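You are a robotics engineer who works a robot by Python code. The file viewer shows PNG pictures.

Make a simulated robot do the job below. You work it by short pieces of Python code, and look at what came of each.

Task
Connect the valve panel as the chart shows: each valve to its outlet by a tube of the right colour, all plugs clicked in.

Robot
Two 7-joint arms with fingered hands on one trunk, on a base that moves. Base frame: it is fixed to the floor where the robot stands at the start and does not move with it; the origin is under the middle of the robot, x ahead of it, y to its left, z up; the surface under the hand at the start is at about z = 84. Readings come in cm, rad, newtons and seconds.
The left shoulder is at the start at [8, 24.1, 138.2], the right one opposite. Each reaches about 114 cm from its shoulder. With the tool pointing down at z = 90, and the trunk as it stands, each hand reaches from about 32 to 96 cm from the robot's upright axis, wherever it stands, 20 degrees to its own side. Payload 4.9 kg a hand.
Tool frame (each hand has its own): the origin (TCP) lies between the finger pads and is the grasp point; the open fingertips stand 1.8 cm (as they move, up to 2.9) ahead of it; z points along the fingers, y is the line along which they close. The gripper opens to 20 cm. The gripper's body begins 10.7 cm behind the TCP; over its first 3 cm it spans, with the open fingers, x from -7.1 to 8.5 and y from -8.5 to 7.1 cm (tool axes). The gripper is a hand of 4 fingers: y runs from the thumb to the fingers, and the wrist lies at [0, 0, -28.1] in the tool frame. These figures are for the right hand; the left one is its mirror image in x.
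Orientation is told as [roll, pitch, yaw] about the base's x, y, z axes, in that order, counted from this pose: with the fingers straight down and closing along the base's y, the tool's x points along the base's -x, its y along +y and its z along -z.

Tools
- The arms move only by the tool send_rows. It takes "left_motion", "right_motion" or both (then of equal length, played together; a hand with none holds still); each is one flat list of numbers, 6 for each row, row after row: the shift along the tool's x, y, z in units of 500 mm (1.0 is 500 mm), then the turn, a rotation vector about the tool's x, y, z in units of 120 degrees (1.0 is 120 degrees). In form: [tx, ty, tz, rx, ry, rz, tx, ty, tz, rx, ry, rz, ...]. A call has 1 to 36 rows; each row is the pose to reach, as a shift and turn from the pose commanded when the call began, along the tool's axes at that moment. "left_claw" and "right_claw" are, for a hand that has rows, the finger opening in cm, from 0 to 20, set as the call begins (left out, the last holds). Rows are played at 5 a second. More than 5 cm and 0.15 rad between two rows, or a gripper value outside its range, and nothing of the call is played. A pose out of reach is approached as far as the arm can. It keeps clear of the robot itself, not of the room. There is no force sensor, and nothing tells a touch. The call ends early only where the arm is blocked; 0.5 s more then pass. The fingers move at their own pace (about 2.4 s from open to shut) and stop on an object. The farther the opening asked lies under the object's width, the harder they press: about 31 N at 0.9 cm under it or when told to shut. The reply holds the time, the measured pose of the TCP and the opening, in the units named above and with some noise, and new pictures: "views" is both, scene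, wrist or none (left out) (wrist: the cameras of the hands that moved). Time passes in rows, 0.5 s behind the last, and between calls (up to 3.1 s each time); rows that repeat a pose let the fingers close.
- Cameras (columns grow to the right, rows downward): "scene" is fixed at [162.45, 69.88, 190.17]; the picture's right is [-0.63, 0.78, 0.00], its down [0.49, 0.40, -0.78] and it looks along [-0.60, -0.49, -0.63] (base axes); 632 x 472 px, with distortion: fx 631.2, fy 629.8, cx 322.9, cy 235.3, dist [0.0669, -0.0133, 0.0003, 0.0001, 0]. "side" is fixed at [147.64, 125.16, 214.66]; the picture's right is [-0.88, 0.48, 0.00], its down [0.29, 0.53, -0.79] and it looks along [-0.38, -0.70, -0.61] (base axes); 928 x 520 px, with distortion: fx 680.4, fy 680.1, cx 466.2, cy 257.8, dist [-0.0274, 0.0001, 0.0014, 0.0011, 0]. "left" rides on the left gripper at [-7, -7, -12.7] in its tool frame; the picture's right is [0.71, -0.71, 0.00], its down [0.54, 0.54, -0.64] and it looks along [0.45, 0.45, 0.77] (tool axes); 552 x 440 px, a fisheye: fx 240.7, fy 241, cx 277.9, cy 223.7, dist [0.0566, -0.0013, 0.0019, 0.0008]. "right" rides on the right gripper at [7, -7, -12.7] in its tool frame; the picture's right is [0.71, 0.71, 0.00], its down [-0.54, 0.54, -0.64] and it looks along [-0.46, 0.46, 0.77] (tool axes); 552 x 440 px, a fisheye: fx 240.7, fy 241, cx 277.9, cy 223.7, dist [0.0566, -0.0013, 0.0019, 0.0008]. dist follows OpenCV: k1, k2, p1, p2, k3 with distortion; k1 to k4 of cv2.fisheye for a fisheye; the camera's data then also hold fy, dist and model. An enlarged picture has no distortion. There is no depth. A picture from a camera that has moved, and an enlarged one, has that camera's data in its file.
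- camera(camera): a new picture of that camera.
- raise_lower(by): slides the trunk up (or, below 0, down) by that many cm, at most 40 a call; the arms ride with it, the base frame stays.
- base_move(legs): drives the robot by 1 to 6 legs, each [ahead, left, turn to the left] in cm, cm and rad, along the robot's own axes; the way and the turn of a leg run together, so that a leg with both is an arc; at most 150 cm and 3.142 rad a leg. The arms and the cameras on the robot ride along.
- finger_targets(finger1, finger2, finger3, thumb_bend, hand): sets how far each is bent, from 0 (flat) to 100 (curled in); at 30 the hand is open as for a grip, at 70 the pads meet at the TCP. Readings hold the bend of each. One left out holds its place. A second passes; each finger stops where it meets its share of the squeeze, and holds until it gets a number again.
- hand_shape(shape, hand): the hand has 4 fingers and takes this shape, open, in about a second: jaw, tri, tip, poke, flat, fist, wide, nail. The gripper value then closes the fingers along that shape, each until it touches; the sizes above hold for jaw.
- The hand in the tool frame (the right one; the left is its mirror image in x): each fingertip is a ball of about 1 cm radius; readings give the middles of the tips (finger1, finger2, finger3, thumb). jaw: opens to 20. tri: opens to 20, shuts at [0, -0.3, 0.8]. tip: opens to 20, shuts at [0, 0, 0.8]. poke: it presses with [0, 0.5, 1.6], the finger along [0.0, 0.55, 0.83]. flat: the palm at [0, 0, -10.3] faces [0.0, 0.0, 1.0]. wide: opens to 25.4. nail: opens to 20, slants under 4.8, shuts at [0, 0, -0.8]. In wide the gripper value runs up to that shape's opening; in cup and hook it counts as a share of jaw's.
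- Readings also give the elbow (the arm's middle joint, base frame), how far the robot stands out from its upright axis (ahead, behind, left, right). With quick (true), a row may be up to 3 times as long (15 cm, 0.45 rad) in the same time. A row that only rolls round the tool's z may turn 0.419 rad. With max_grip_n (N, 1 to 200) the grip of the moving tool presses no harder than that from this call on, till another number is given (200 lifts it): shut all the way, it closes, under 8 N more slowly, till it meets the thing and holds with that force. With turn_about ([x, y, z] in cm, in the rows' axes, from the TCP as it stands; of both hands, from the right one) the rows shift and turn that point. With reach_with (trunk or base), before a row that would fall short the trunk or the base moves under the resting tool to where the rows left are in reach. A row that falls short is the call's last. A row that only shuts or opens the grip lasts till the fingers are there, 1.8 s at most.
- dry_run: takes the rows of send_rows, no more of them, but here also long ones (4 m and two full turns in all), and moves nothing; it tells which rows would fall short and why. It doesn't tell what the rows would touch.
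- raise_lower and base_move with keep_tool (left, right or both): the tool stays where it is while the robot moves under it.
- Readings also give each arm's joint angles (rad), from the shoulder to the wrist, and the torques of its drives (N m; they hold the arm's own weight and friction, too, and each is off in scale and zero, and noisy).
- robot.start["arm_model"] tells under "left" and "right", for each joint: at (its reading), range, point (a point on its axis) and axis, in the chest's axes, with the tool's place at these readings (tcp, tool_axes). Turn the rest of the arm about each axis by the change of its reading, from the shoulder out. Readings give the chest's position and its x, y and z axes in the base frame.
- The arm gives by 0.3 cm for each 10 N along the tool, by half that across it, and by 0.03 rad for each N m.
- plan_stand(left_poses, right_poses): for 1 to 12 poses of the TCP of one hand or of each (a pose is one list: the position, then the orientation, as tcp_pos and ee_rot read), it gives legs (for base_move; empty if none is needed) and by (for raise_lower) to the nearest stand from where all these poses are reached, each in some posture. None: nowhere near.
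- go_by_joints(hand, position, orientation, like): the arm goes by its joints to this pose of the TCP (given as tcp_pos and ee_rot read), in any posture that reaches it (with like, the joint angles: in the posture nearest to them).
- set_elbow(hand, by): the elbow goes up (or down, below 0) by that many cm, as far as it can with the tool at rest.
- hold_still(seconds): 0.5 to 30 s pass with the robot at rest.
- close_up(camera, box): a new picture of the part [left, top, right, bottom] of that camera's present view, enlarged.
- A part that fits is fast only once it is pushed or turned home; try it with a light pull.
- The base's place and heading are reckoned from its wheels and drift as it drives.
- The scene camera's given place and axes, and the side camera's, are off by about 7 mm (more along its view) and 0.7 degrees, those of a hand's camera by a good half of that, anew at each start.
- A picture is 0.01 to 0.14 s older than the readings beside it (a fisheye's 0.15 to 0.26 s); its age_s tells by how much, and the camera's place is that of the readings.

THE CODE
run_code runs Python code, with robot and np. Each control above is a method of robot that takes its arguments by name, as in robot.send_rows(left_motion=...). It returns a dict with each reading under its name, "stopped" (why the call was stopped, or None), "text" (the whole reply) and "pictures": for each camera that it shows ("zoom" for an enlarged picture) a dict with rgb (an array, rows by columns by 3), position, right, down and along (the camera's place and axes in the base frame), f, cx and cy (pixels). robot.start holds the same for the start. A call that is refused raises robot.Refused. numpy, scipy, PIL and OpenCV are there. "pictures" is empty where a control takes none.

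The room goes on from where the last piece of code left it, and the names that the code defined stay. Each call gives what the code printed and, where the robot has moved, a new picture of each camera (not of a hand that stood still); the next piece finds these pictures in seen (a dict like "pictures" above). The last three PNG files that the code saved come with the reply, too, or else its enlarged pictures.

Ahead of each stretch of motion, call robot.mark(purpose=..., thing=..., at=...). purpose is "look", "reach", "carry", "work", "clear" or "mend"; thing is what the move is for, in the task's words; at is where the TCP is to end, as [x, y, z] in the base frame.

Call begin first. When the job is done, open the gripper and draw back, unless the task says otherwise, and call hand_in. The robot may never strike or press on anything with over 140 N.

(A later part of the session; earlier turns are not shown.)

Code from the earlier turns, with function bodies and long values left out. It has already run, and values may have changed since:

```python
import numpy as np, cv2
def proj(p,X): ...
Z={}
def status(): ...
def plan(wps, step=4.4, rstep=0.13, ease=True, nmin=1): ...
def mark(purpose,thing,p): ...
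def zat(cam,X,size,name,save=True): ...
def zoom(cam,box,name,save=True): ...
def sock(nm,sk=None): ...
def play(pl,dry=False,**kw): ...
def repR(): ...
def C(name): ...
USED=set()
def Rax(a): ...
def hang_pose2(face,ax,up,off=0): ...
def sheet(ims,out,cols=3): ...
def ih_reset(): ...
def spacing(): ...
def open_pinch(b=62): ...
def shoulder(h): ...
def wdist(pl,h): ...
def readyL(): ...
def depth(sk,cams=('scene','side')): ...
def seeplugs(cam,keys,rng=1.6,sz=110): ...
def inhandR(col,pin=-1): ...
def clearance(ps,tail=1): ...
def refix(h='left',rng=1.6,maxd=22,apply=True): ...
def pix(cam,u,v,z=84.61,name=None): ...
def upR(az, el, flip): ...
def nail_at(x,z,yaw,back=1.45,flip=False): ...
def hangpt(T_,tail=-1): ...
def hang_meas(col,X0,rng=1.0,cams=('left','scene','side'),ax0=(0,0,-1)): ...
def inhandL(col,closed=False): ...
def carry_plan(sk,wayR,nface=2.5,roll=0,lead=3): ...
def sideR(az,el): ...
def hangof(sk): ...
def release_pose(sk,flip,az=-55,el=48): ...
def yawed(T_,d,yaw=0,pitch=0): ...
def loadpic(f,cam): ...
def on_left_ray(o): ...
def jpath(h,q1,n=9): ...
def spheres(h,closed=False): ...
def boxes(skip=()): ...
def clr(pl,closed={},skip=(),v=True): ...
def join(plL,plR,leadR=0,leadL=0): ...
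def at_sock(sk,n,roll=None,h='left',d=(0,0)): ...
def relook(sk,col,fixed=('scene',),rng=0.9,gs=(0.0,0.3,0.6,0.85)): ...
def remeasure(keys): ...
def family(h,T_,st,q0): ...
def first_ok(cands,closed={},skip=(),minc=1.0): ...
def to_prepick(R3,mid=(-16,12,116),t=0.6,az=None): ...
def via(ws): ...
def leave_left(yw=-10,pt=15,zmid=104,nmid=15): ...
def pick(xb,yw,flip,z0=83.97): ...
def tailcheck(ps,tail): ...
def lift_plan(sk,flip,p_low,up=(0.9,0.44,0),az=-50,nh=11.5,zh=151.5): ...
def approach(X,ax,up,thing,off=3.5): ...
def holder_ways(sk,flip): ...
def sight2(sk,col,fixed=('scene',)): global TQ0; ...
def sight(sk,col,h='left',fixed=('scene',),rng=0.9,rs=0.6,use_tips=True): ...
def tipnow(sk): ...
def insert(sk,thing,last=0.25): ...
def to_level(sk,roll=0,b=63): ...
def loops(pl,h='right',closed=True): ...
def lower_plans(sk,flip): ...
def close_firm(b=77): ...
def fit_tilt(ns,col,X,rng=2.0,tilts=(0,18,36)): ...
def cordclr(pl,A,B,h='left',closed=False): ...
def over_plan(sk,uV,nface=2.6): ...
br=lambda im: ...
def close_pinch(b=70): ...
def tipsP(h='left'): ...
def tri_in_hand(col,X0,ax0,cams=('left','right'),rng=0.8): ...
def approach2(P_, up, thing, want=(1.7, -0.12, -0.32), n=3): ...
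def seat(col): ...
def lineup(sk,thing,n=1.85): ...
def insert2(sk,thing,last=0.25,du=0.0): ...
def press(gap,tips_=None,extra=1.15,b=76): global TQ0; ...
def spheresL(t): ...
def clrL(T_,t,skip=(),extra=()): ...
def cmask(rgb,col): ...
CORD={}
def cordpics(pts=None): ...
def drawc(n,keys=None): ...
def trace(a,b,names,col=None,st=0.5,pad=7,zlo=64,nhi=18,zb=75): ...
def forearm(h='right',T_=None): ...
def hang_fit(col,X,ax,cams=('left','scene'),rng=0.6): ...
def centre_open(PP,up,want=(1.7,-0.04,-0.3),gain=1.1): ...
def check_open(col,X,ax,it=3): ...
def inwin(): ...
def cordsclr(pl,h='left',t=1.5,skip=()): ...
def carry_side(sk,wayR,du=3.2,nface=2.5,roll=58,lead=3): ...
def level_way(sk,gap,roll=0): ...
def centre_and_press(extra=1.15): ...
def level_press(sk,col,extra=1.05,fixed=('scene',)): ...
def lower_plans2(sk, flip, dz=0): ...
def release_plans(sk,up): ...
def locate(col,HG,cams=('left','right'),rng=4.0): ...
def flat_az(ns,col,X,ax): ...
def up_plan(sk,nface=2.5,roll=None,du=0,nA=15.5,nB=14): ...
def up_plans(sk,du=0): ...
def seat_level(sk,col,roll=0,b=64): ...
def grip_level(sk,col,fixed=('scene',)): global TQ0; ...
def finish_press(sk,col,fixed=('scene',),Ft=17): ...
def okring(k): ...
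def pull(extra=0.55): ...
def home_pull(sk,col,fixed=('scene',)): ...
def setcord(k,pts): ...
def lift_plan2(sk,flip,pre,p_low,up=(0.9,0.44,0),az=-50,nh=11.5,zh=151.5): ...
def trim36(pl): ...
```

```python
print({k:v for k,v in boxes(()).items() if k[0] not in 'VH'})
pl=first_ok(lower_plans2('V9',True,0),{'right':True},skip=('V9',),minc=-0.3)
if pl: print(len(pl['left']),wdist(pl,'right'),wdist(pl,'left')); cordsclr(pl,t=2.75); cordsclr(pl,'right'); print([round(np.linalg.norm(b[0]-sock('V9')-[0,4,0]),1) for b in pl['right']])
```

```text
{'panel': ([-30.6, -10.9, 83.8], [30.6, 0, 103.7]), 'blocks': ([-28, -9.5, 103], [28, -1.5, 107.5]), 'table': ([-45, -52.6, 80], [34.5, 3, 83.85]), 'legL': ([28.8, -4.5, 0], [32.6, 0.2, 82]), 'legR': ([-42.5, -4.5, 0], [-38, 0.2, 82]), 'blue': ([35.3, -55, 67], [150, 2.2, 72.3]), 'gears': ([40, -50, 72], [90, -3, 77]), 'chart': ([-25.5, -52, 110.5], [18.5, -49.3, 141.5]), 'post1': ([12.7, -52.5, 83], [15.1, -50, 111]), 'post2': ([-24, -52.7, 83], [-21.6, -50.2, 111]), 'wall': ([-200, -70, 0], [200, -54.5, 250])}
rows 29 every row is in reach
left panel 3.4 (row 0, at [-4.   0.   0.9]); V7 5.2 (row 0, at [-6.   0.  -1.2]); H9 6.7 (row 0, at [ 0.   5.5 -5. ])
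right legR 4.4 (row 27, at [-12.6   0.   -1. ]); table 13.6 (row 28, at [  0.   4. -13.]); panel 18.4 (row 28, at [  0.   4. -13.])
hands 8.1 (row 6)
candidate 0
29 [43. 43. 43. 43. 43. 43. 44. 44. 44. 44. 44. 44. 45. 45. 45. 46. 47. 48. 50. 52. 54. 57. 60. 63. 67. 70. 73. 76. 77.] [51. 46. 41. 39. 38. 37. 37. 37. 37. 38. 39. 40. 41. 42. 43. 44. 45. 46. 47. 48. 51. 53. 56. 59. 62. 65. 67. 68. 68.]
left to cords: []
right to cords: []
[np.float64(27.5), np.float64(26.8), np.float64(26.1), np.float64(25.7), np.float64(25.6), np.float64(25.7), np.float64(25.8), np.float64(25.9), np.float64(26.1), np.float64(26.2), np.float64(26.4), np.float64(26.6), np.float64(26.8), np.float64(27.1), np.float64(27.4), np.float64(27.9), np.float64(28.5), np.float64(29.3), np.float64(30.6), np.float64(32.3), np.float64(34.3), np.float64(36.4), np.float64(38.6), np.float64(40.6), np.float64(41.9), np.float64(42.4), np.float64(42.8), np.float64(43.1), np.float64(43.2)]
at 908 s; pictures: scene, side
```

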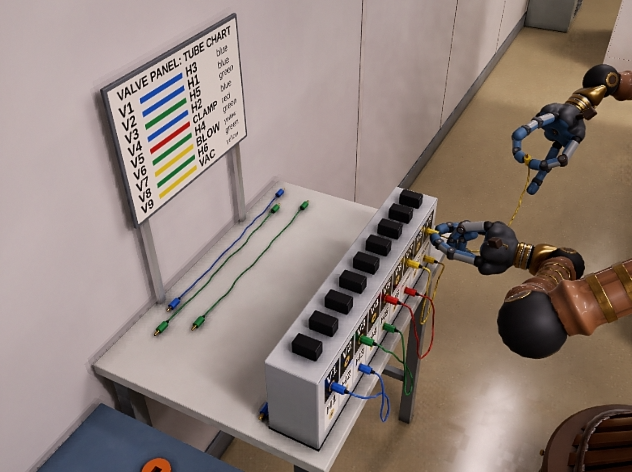

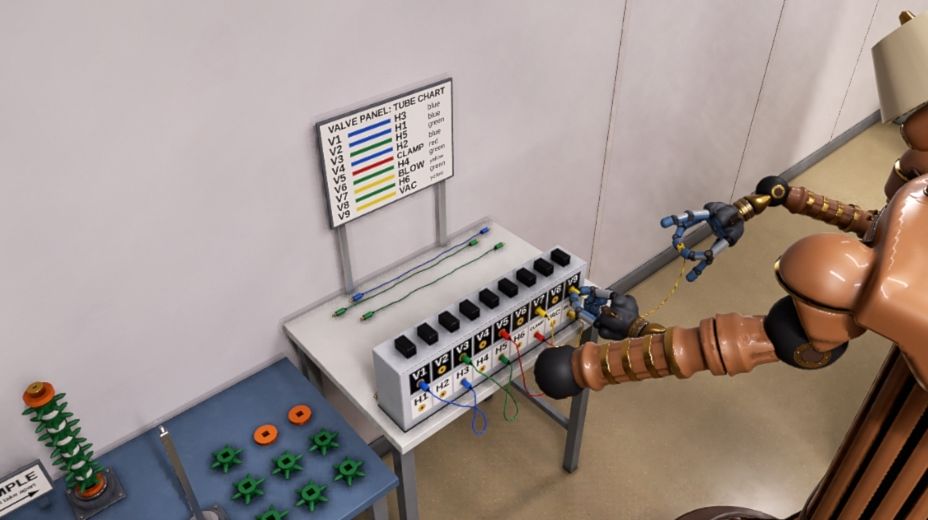

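```python
a=zoom('side',[520,380,640,490],'a',False); b=zoom('scene',[370,360,450,440],'b',False)
pts=[[u,n,z] for u in (-42.5,-38) for n in (-4.5,0.2) for z in (0,20,40,55)]
ims=[]
for nm in 'ab':
    im=Z[nm]['rgb'].copy()
    for q in proj(C(nm),np.array(pts,float)): cv2.circle(im,(int(q[0]),int(q[1])),3,(255,0,255),-1)
    ims.append(im)
sheet(ims,'a',2)
```

```text
at 908 s; pictures: a.png
```

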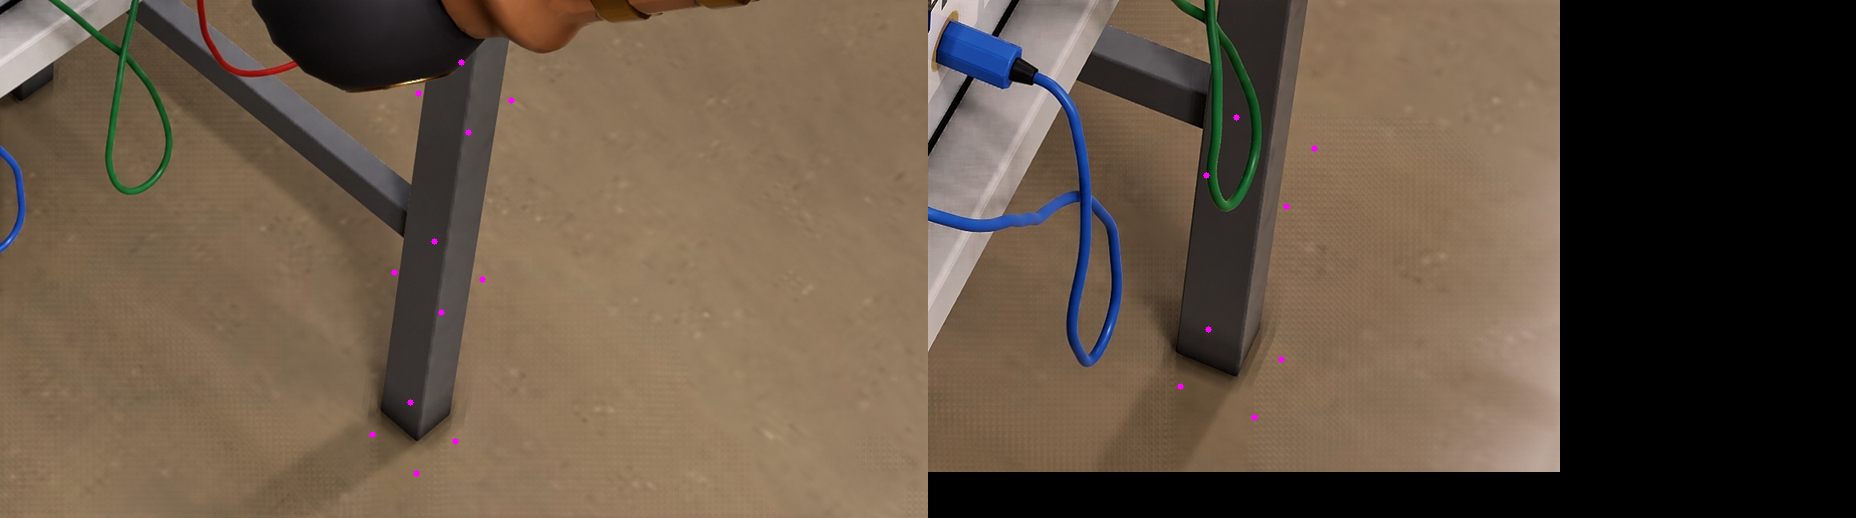

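```python
mark('clear','yellow tube',pl['left'][5][0]); open_pinch(63)
mark('carry','yellow tube',pl['right'][-1][0]); play(pl); status(); repR()
```

```text
bend [63.0, 100.0, 63.0, 93.0] spacing 5.56
t 917.0 base [-30.75  70.82] -89.1 chest z 138.11
left tcp [-2.33 18.71 64.81] err [ 0.24 -0.29 -0.19] [ 0.09 -0.15  0.01] elbow [ 30.68  50.29 116.42] q [ 1.28  1.14 -2.55  1.52  0.13  0.26  0.62] bend [63.0, 100.0, 63.0, 92.0]
right tcp [-21.99   8.73  55.  ] err [-0.15 -0.21  0.25] [0.3  0.17 0.31] elbow [-46.39  59.16  94.16] q [ 1.51 -0.16 -1.84  1.17  0.02 -0.5  -0.26] bend [26.0, 74.0, 26.0, 63.0]
tcp [-21.99   8.73  55.  ] err [-0.15 -0.21  0.25] tips z [54.55 56.57 54.49 54.79] [ 0.    1.39 -0.87  0.01 -1.32 -0.89] open 1.15 tq [-1.85 -9.47 -2.2  12.84  0.13  1.5   0.11]
at 917 s; pictures: scene, right, left, side
```

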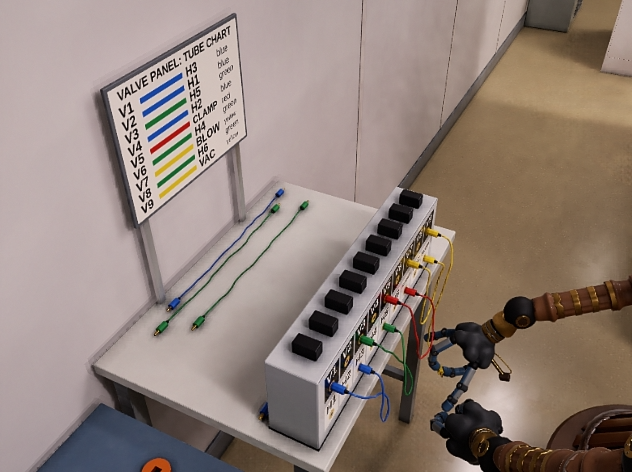

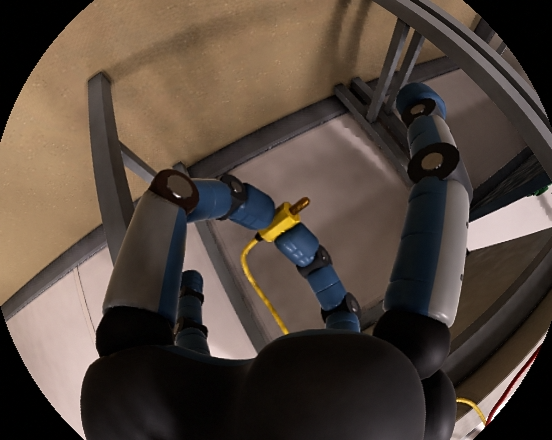

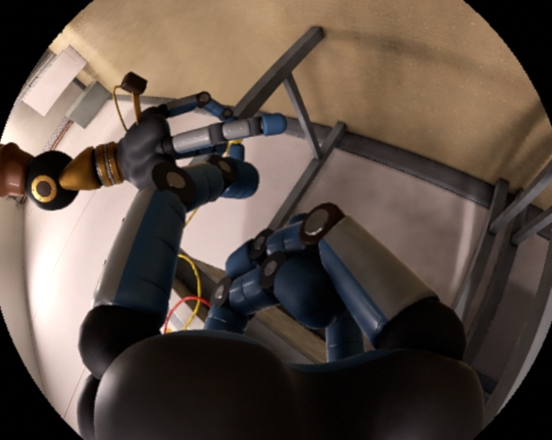

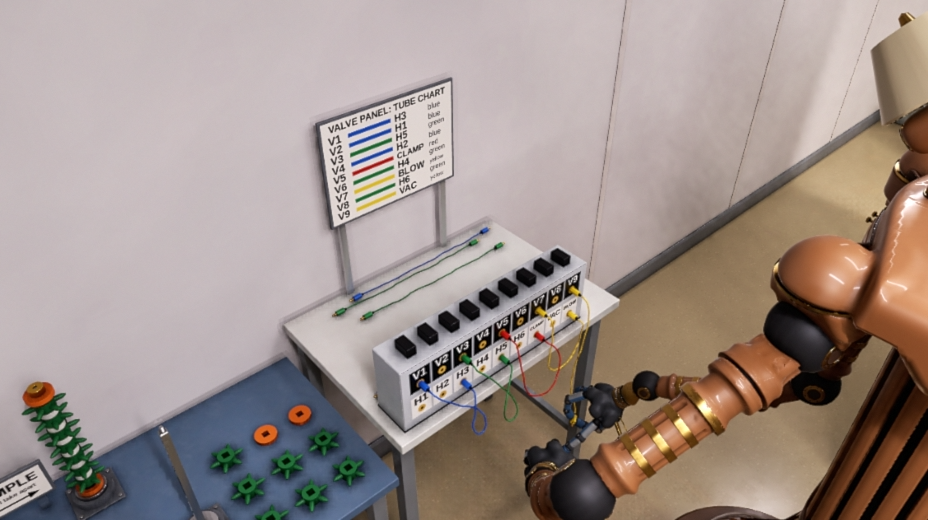

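```python
ims=depth('V9'); UPH=np.array([0.8,0.6,0])
pl=first_ok(release_plans('V9',UPH)); 
if pl: print(len(pl['left']),wdist(pl,'right'),wdist(pl,'left')); cordsclr(pl,t=2.75); cordsclr(pl,'right')
a=zat('side',[-23,7,65],150,'a',0); b=zat('scene',[-23,7,65],130,'b',0); sheet(ims+[a['rgb'],b['rgb']],'a',2)
```

```text
V9 ['scene gap 0.02 ax [-0.1  0.2] n56', 'side gap 0.01 ax [-0.4  0.4] n53']
rows 16 every row is in reach
left table 15.4 (row 0, at [ 7.3  0.  -4.5]); H5 19.7 (row 7, at [  0.   4. -13.]); legR 19.7 (row 15, at [-4.   0.   0.9])
right legR 2.7 (row 0, at [-14.6   0.   -1. ]); table 9.4 (row 14, at [14.6  0.  -1. ]); panel 18.4 (row 0, at [  0.   4. -13.])
hands 7.4 (row 3)
candidate 0
16 [76. 76. 76. 75. 71. 70. 69. 69. 69. 69. 69. 70. 70. 71. 71. 71.] [68. 68. 68. 68. 68. 68. 68. 69. 70. 71. 73. 74. 76. 78. 79. 80.]
left to cords: []
right to cords: []
at 917 s; pictures: scene, side, a.png
```

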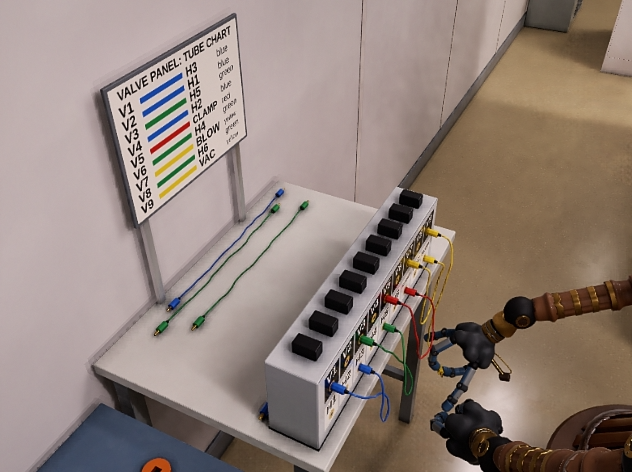

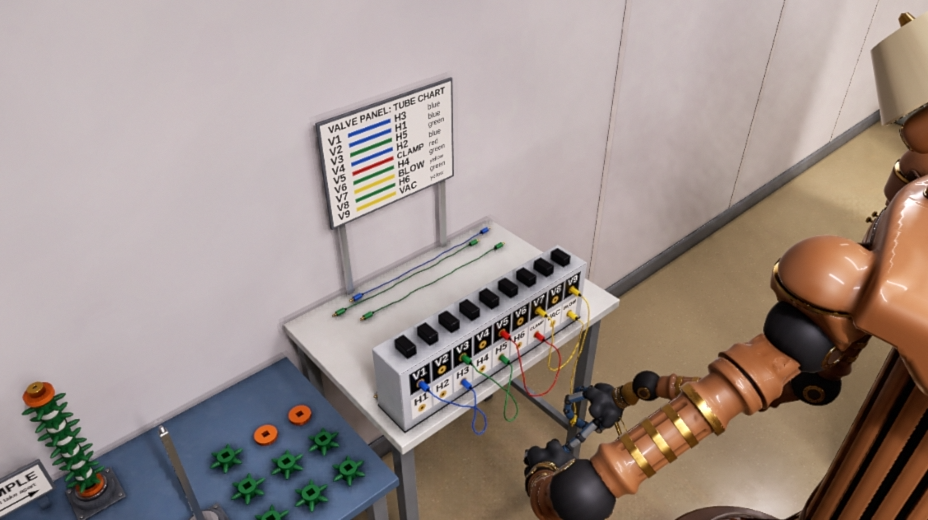

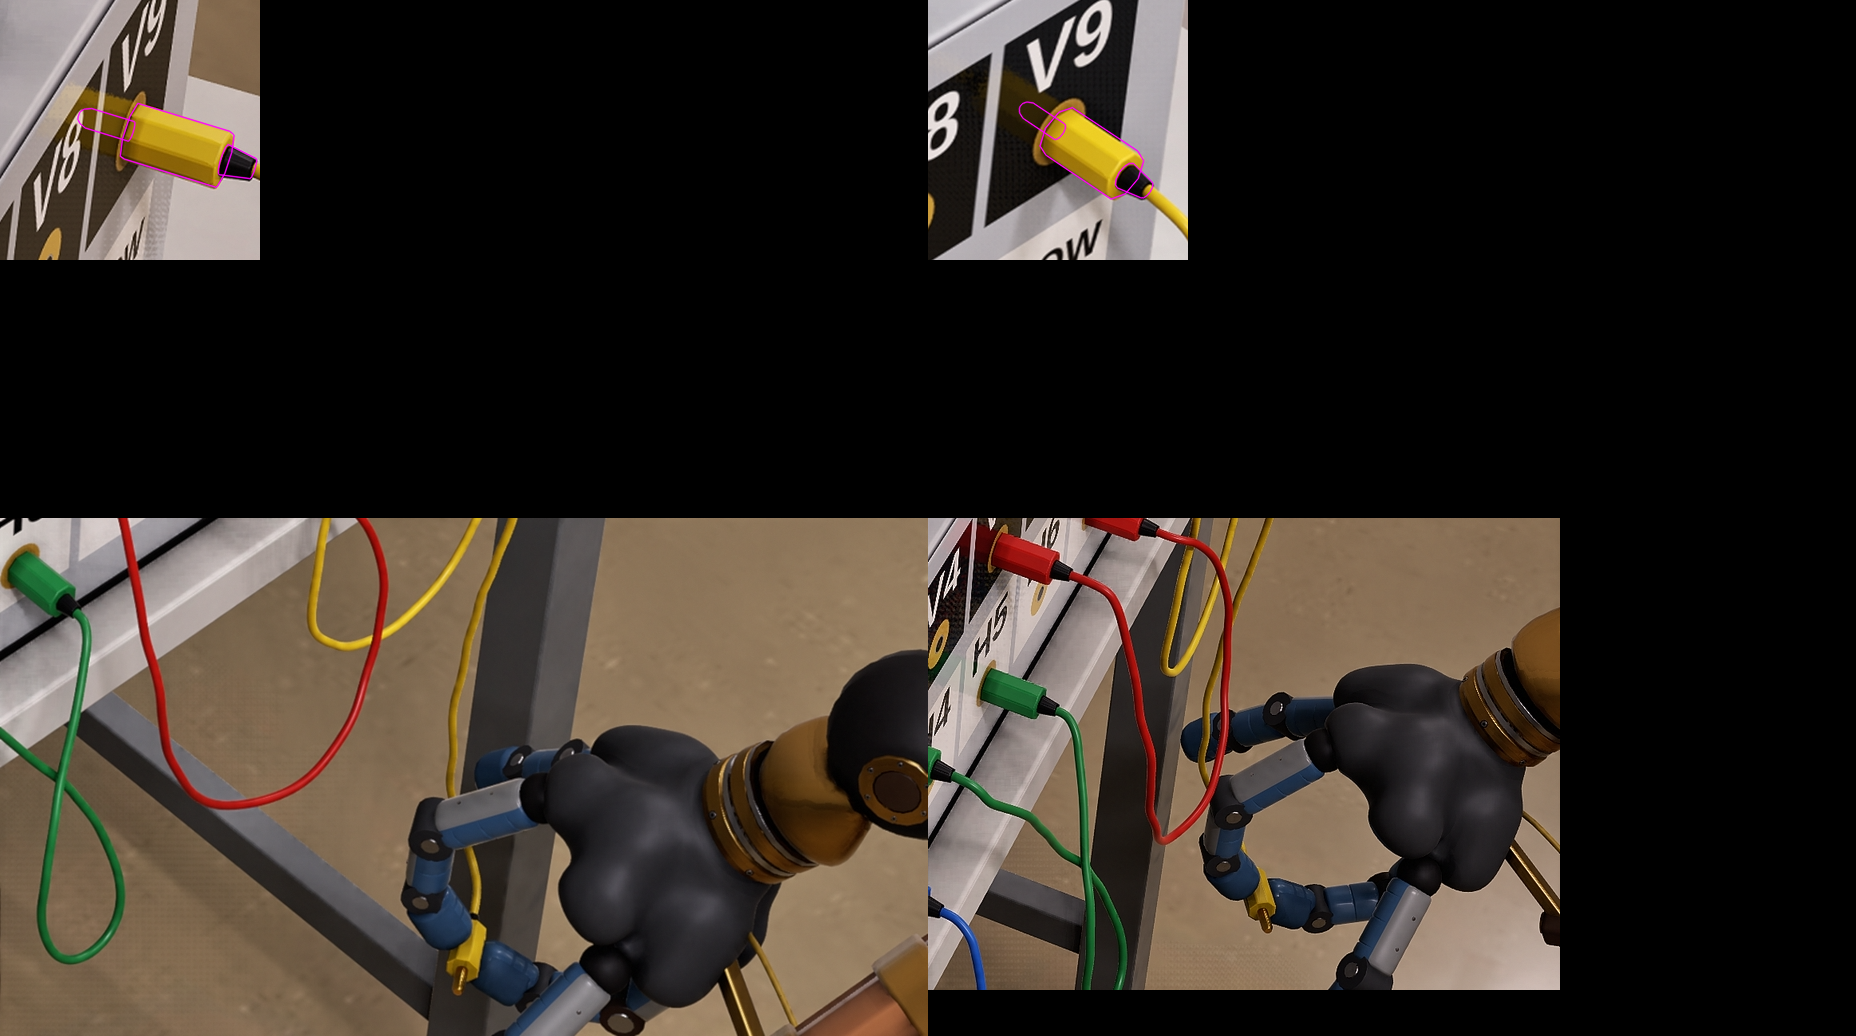

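```python
mark('reach','yellow tube',pl['left'][-1][0]); play(pl,right_claw=4.0); status()
```

```text
t 923.1 base [-30.75  70.82] -89.1 chest z 138.25
left tcp [-19.05  10.7   51.24] err [-0.03  0.08  0.08] [ 0.11 -0.14 -0.22] elbow [ 12.59  44.38 102.3 ] q [ 0.9   0.69 -2.25  0.98  0.14  0.23  0.59] bend [63.0, 100.0, 63.0, 93.0]
right tcp [-51.53  16.08  66.15] err [0.05 0.08 0.1 ] [ 0.04 -0.06 -0.08] elbow [-83.24  58.39 103.84] q [ 1.56  0.74 -2.15  1.42  1.98 -0.7  -0.14] bend [0.0, 68.0, 0.0, 57.0]
at 924 s; pictures: scene, right, left, side
```

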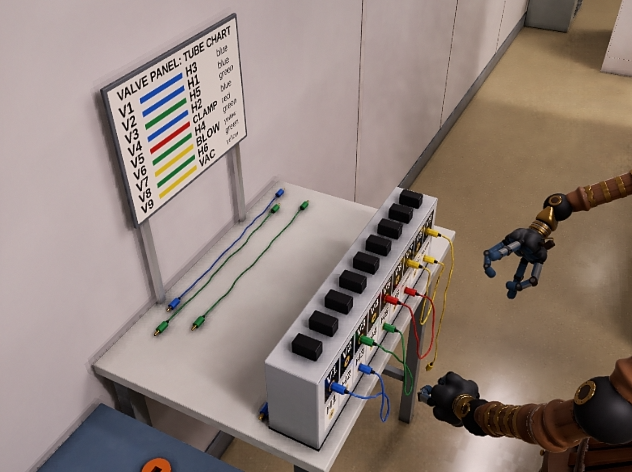

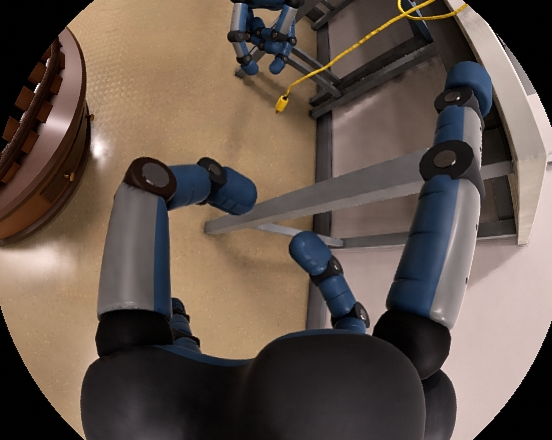

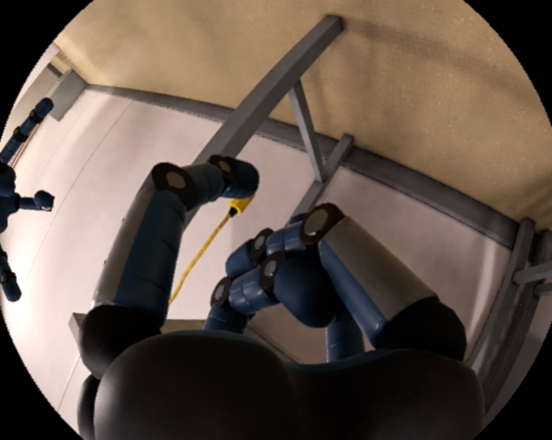

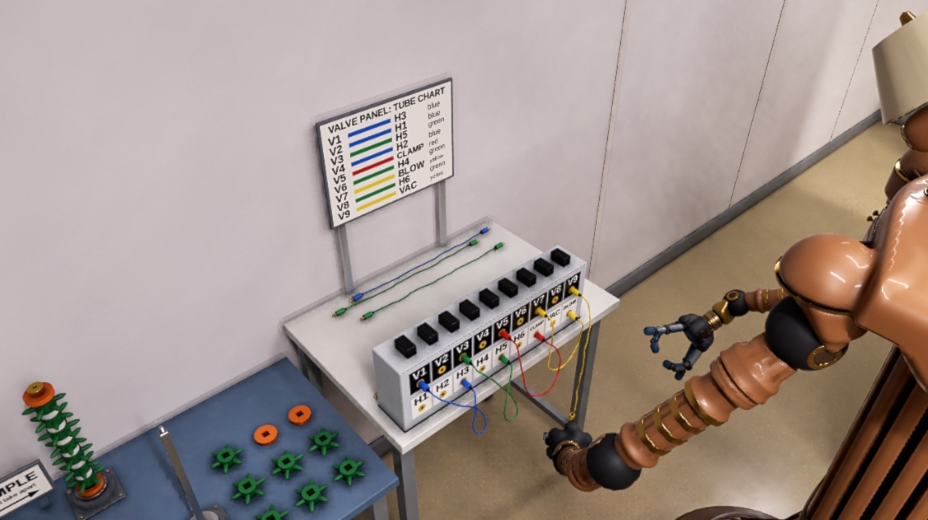

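```python
X,ax=locate('y',hangof('V9')+[0,2,0]); az=flat_az(['wleft','wright'],'y',X,ax); print(X,ax,az)
```

```text
65 [-25.88   5.7   49.01] [-0.17 -0.24 -0.96]
64 [-25.86   5.69  48.99] [-0.18 -0.24 -0.95]
56 [-25.98   5.68  48.83] [-0.46 -0.11 -0.88]
34 [-25.75   5.69  49.05] [ 0.32 -0.36 -0.87]
left 28 [-26.18   5.95  49.4 ] [-0.16 -0.27 -0.95] tri [-26.22   5.92  49.38] [0.02 0.02]
[(85.0, [43.0, 0.0]), (82.3, [39.0, 40.0]), (81.0, [5.0, 5.0]), (78.5, [32.0, 35.0]), (76.1, [15.0, 11.0]), (70.1, [22.0, 16.0])]
[-26.22   5.92  49.38] [-0.17 -0.25 -0.95] 43.0
at 925 s; pictures: a.png
```

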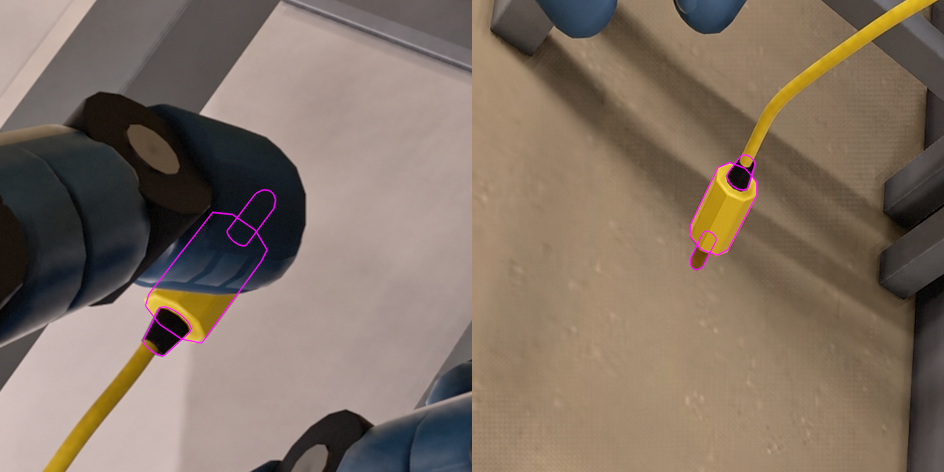

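```python
UPH=np.array([np.cos(np.radians(43)),np.sin(np.radians(43)),0])
T1=hang_pose2(X,ax,UPH,2.5); T2=hang_pose2(X,ax,UPH,0); pl=plan({'left':[T1,T2]},step=2.5); print(wdist(pl,'left')); pl=first_ok([pl])
```

```text
[81. 82. 84. 85. 85. 85.]
rows 6 every row is in reach
left legR 11.9 (row 5, at [-4.   0.   0.9]); table 18.7 (row 0, at [  0.   4. -13.]); panel 23.6 (row 0, at [  0.   4. -13.])
candidate 0
at 925 s; pictures: scene, side
```

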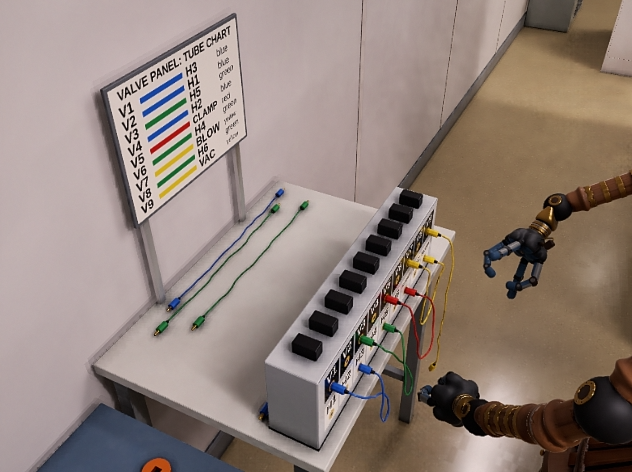

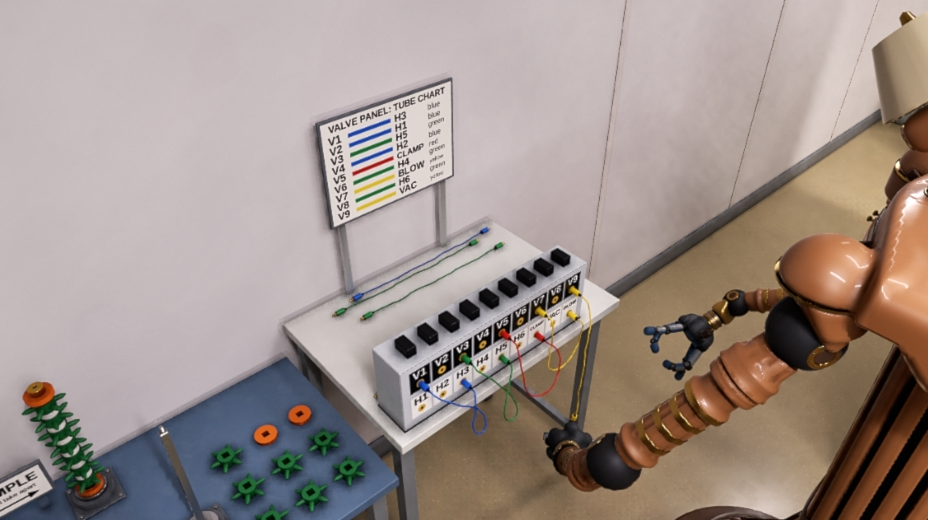

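```python
pl=plan({'left':[T1]},step=2.5); mark('reach','yellow tube',T1[0]); play(pl); status()
```

```text
t 926.6 base [-30.75  70.82] -89.1 chest z 138.33
left tcp [-23.52   8.47  50.56] err [ 0.03 -0.07 -0.09] [ 0.2  -0.25 -0.25] elbow [ 0.25 47.71 96.76] q [ 0.65  0.39 -1.64  0.52  0.04  0.65  0.31] bend [63.0, 100.0, 63.0, 93.0]
right tcp [-51.6   15.94  66.18] err [-0.03 -0.06  0.13] [ 0.04 -0.06 -0.08] elbow [-83.38  58.63 103.85] q [ 1.56  0.74 -2.15  1.41  1.98 -0.7  -0.14] bend [0.0, 68.0, 0.0, 57.0]
at 927 s; pictures: scene, left, side
```

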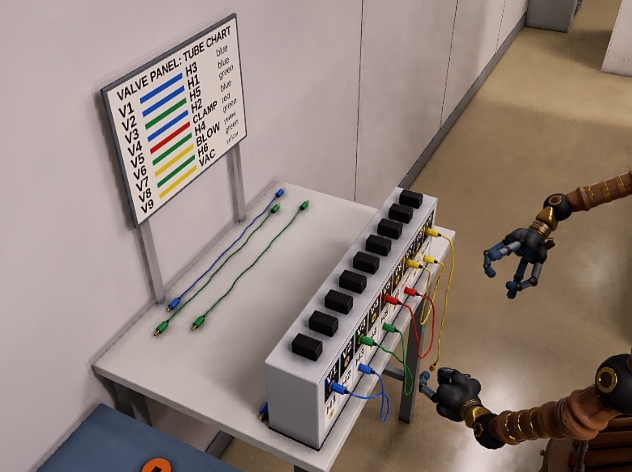

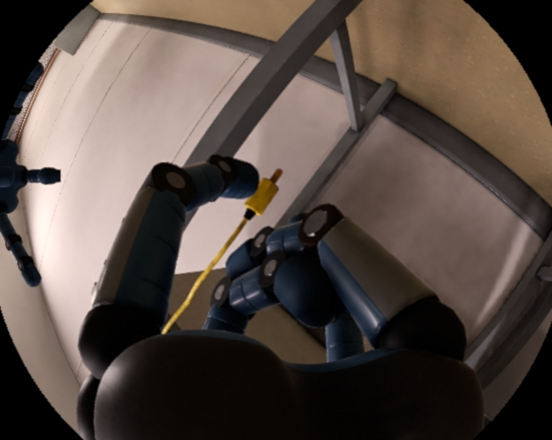

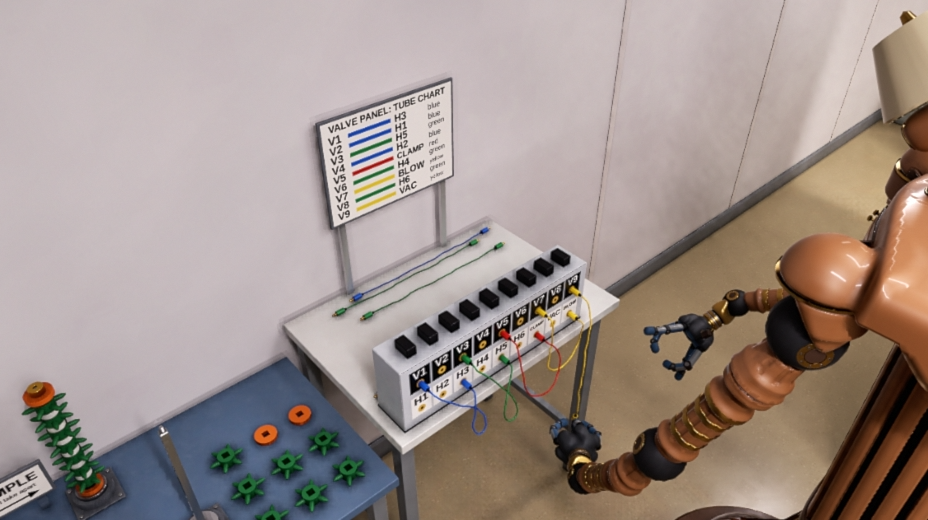

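```python
PP=check_open('y',X,ax); print(PP[1][:,0])
```

```text
left face from pinch (ax,left,up) [ 1.66  0.22 -2.37] axis left/up deg [-0.7  0.4]
[-26.24   6.13  49.3 ] flats off by -1 [(147, 0.02), (148, 0.02), (149, 0.0)]
[-0.15 -0.25 -0.96]
at 927 s; pictures: a.png
```

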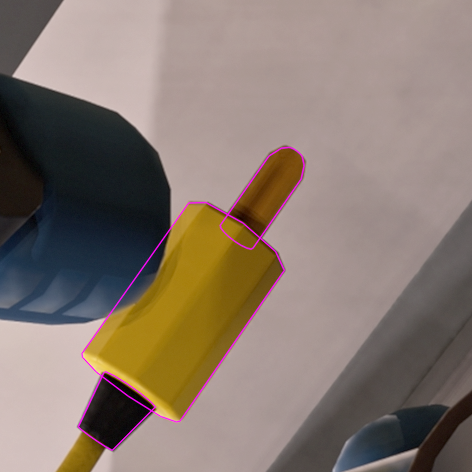

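```python
approach2(PP,UPH,'yellow tube',want=(1.67,-0.12,-0.35))
```

```text
rows 3 every row is in reach
left legR 12.4 (row 2, at [-4.   0.   0.9]); table 20.3 (row 2, at [  0.   4. -13.]); panel 25.1 (row 2, at [  0.   4. -13.])
candidate 0
t 927.7 base [-30.75  70.82] -89.1 chest z 138.33
left tcp [-25.27   7.23  51.23] err [-0.01 -0.3   0.01] [-0.21  0.16  0.  ] elbow [-0.4  47.08 96.75] q [ 0.61  0.38 -1.6   0.54  0.06  0.62  0.29] bend [63.0, 100.0, 63.0, 92.0]
right tcp [-51.6   15.95  66.19] err [-0.02 -0.05  0.14] [ 0.04 -0.06 -0.08] elbow [-83.38  58.63 103.85] q [ 1.56  0.74 -2.15  1.42  1.98 -0.7  -0.14] bend [0.0, 68.0, 0.0, 57.0]
at 928 s; pictures: scene, left, side
```

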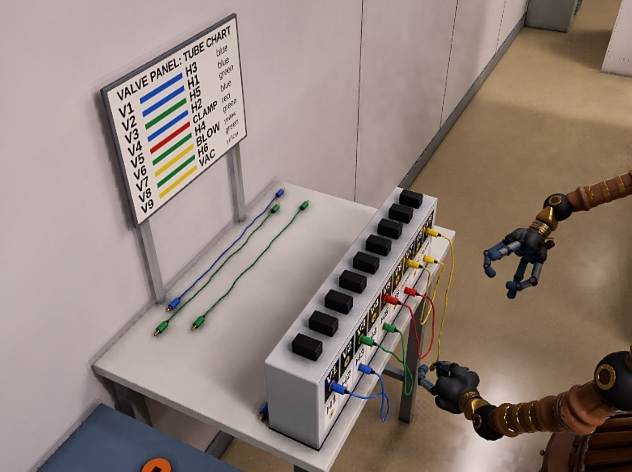

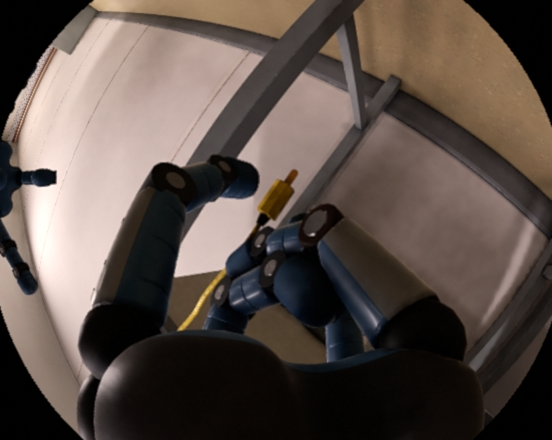

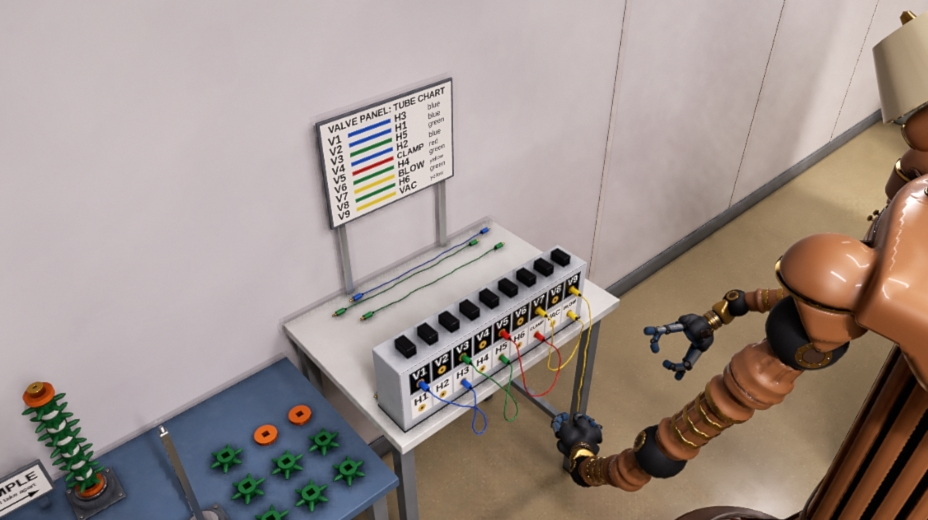

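```python
PP=check_open('y',PP[0],PP[1][:,0]); print(inwin())
```

```text
left face from pinch (ax,left,up) [ 1.68  0.05 -0.25] axis left/up deg [0.1 0.7]
[-26.33   6.07  49.36] flats off by 0 [(188, 0.0), (187, 0.01), (191, 0.0)]
True
at 928 s; pictures: a.png
```

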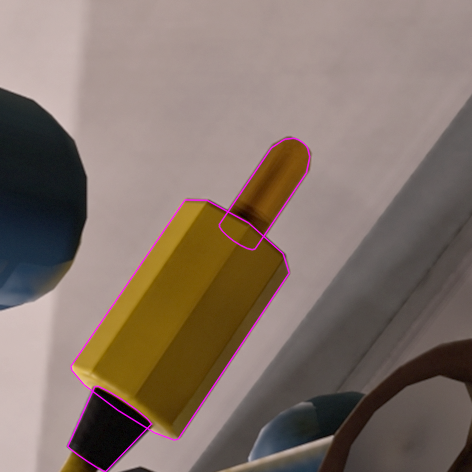

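```python
print(close_pinch(72))
```

```text
bend [67.0, 100.0, 67.0, 92.0] spacing 2.88 [-1.47 -0.05  1.07  1.41 -0.02  1.03]
True
at 929 s; pictures: scene, left, side
```

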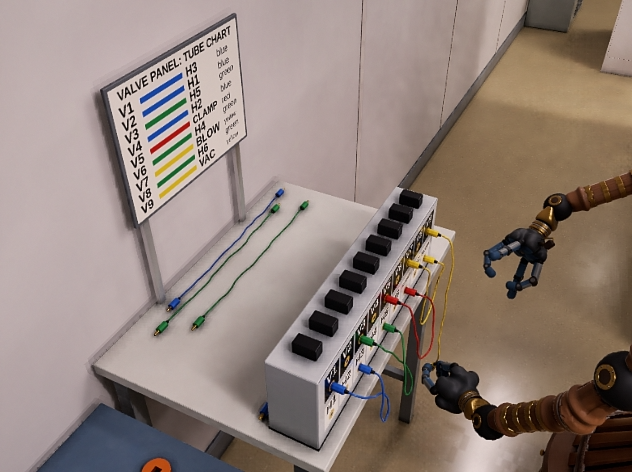

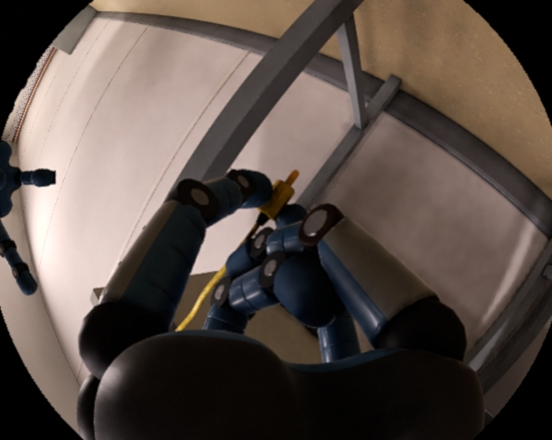

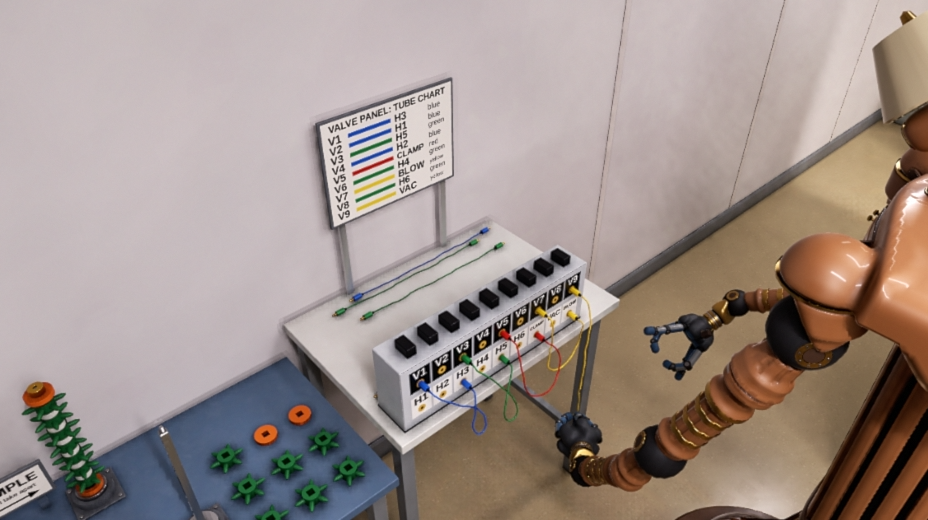

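```python
seat('y'); ih_reset(); ROLL=0; AXS=np.array([0,-1.,0])
pl=first_ok(up_plans('H8'),{'left':True})
if pl:
    print(len(pl['left']),wdist(pl,'right'),wdist(pl,'left')); cordsclr(pl); cordsclr(pl,'right')
    for T_ in pl['left'][-4:]: print(clrL(T_,1.5))
```

```text
left face from pinch (ax,left,up) [ 1.79 -0.13 -0.46] axis left/up deg [0.  3.2]
edges 132
by tips left face from pinch (ax,left,up) [1.6  0.14 0.13] axis left/up deg [0.  3.2]
rel to tips [1.48 0.11 0.22] roll -1.0 spacing 2.88
rows 24 every row is in reach
left H7 1.9 (row 23, at [-3.5  0.  -1.2]); H9 1.9 (row 23, at [ 3.5  0.  -1.2]); panel 3.3 (row 23, at [ 0.  -4.5 -5. ])
right table 10.1 (row 0, at [14.6  0.  -1. ]); legR 13.1 (row 0, at [14.6  0.  -1. ]); panel 18.4 (row 9, at [14.6  0.  -1. ])
hands 16.4 (row 22)
candidate 0
24 [70. 66. 63. 60. 57. 55. 53. 51. 49. 48. 47. 47. 47. 47. 47. 47. 47. 47. 47. 47. 47. 47. 47. 47.] [85. 85. 83. 79. 75. 72. 69. 66. 64. 62. 60. 57. 55. 53. 52. 50. 49. 47. 46. 45. 45. 46. 49. 50.]
left to cords: ['V7 [(22, 1.9), (23, 1.4)] at [-4.2  0.  -2.9]', 'V5 [] at [-3.5  0.  -1.2]']
right to cords: []
V7 8.2 [0.0, -4.5, -5.0] | H7 8.5 [-1.5, 0.0, 0.9] | H9 8.7 [3.5, 0.0, -1.2]
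H7 6.1 [-1.5, 0.0, 0.9] | H9 6.2 [3.5, 0.0, -1.2] | V7 6.7 [0.0, -4.5, -5.0]
H7 3.0 [-3.5, 0.0, -1.2] | H9 3.0 [3.5, 0.0, -1.2] | panel 4.6 [0.0, -4.5, -5.0]
H7 2.3 [-3.5, 0.0, -1.2] | H9 2.3 [3.5, 0.0, -1.2] | panel 3.3 [0.0, -4.5, -5.0]
at 929 s; pictures: scene, side, a.png
```

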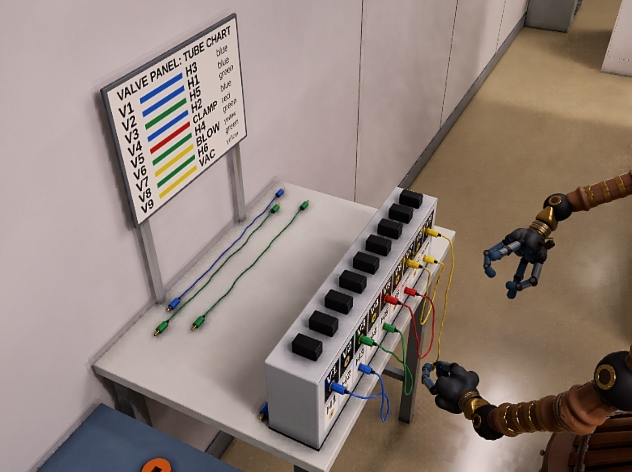

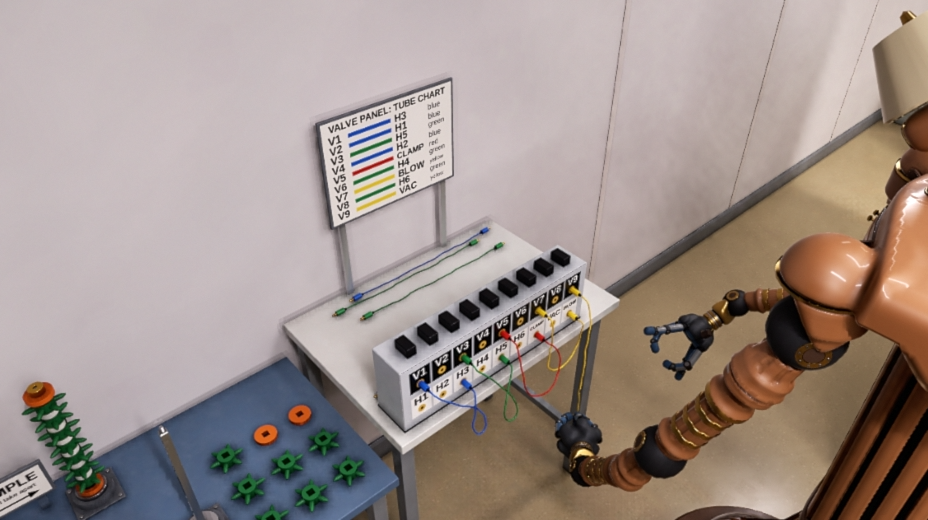

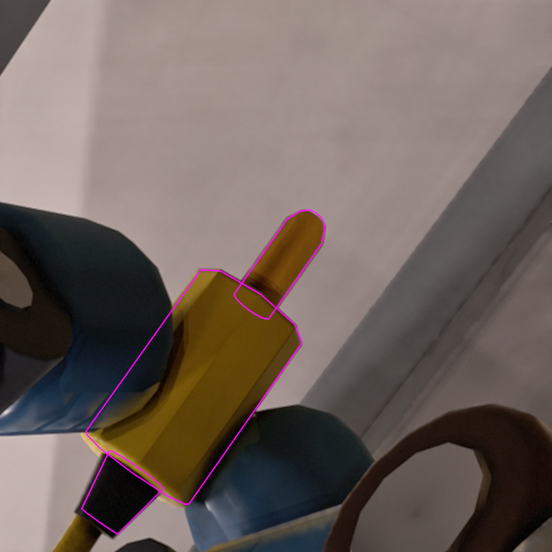

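```python
mark('carry','yellow tube',pl['left'][-1][0]); play(pl,right_claw=2.8); status(); print(spacing())
```

```text
t 934.3 base [-30.75  70.82] -89.1 chest z 137.3
left tcp [-19.19   5.02  89.94] err [-0.01 -0.05  0.  ] [ 0.04 -0.29 -0.14] elbow [ 13.58  23.17 137.32] q [ 0.53  1.63 -2.29  2.13  0.45 -1.16 -1.07] bend [67.0, 100.0, 67.0, 92.0]
right tcp [-46.14  17.03  98.11] err [0.04 0.03 0.05] [ 0.1  -0.03  0.08] elbow [-96.78  55.46 122.75] q [ 1.5   1.28 -2.09  2.2   1.83 -0.41  0.64] bend [0.0, 71.0, 0.0, 60.0]
2.880433995077825
at 935 s; pictures: scene, right, left, side
```

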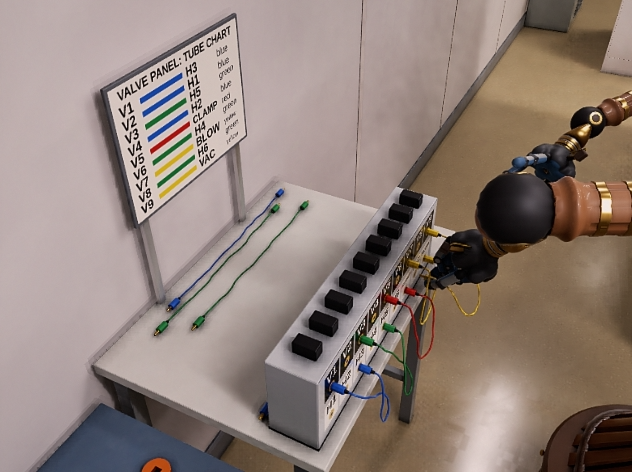

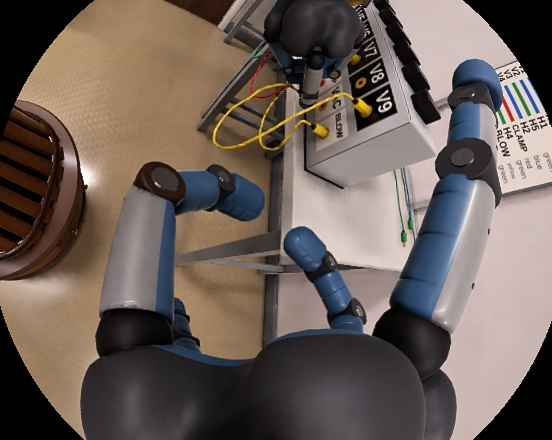

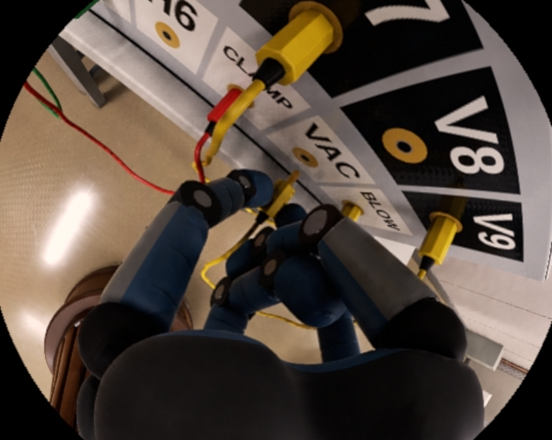

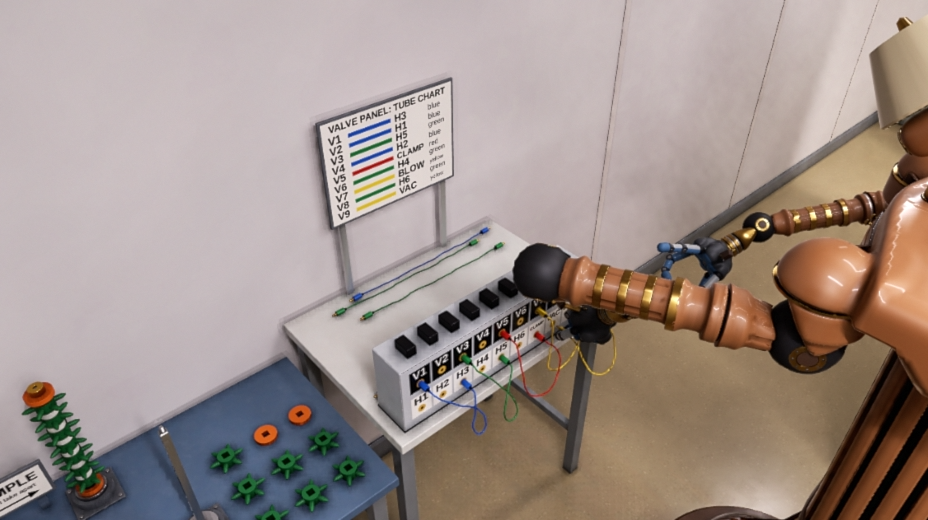

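```python
sight2('H8','y',('scene','right'))
```

```text
left [('H8', 60), ('V8', 60), ('H6', 60), ('H7', 29), ('H8', 45)] shift [-0.16  0.18  0.28] rot [ 0.18  0.15 -0.46] res 1.1
scene [('H7', 34), ('H8', 24)] shift [-0.   -0.01  0.  ] rot [ 0. -0. -0.] res 0.2
right [('V8', 60), ('H7', 26), ('H8', 39), ('V8', 60), ('H8', 34)] shift [0.08 0.07 0.04] rot [-0.    0.02 -0.05] res 0.6
left face from pinch (ax,left,up) [ 1.72  0.01 -0.35] axis left/up deg [-3.6  0.9]
edges [np.int64(128), np.int64(63), np.int64(13)]
tip - socket (u,n,z) [-0.23  1.14 -0.17] face [-0.14  2.58 -0.19] axis err deg (u,z) [-3.4  0.9]
tips [-1.47 -0.05  1.07  1.41 -0.02  1.03] left by tips 0.03
off [-0.15 -0.15 -0.03]
at 935 s; pictures: a.png
```

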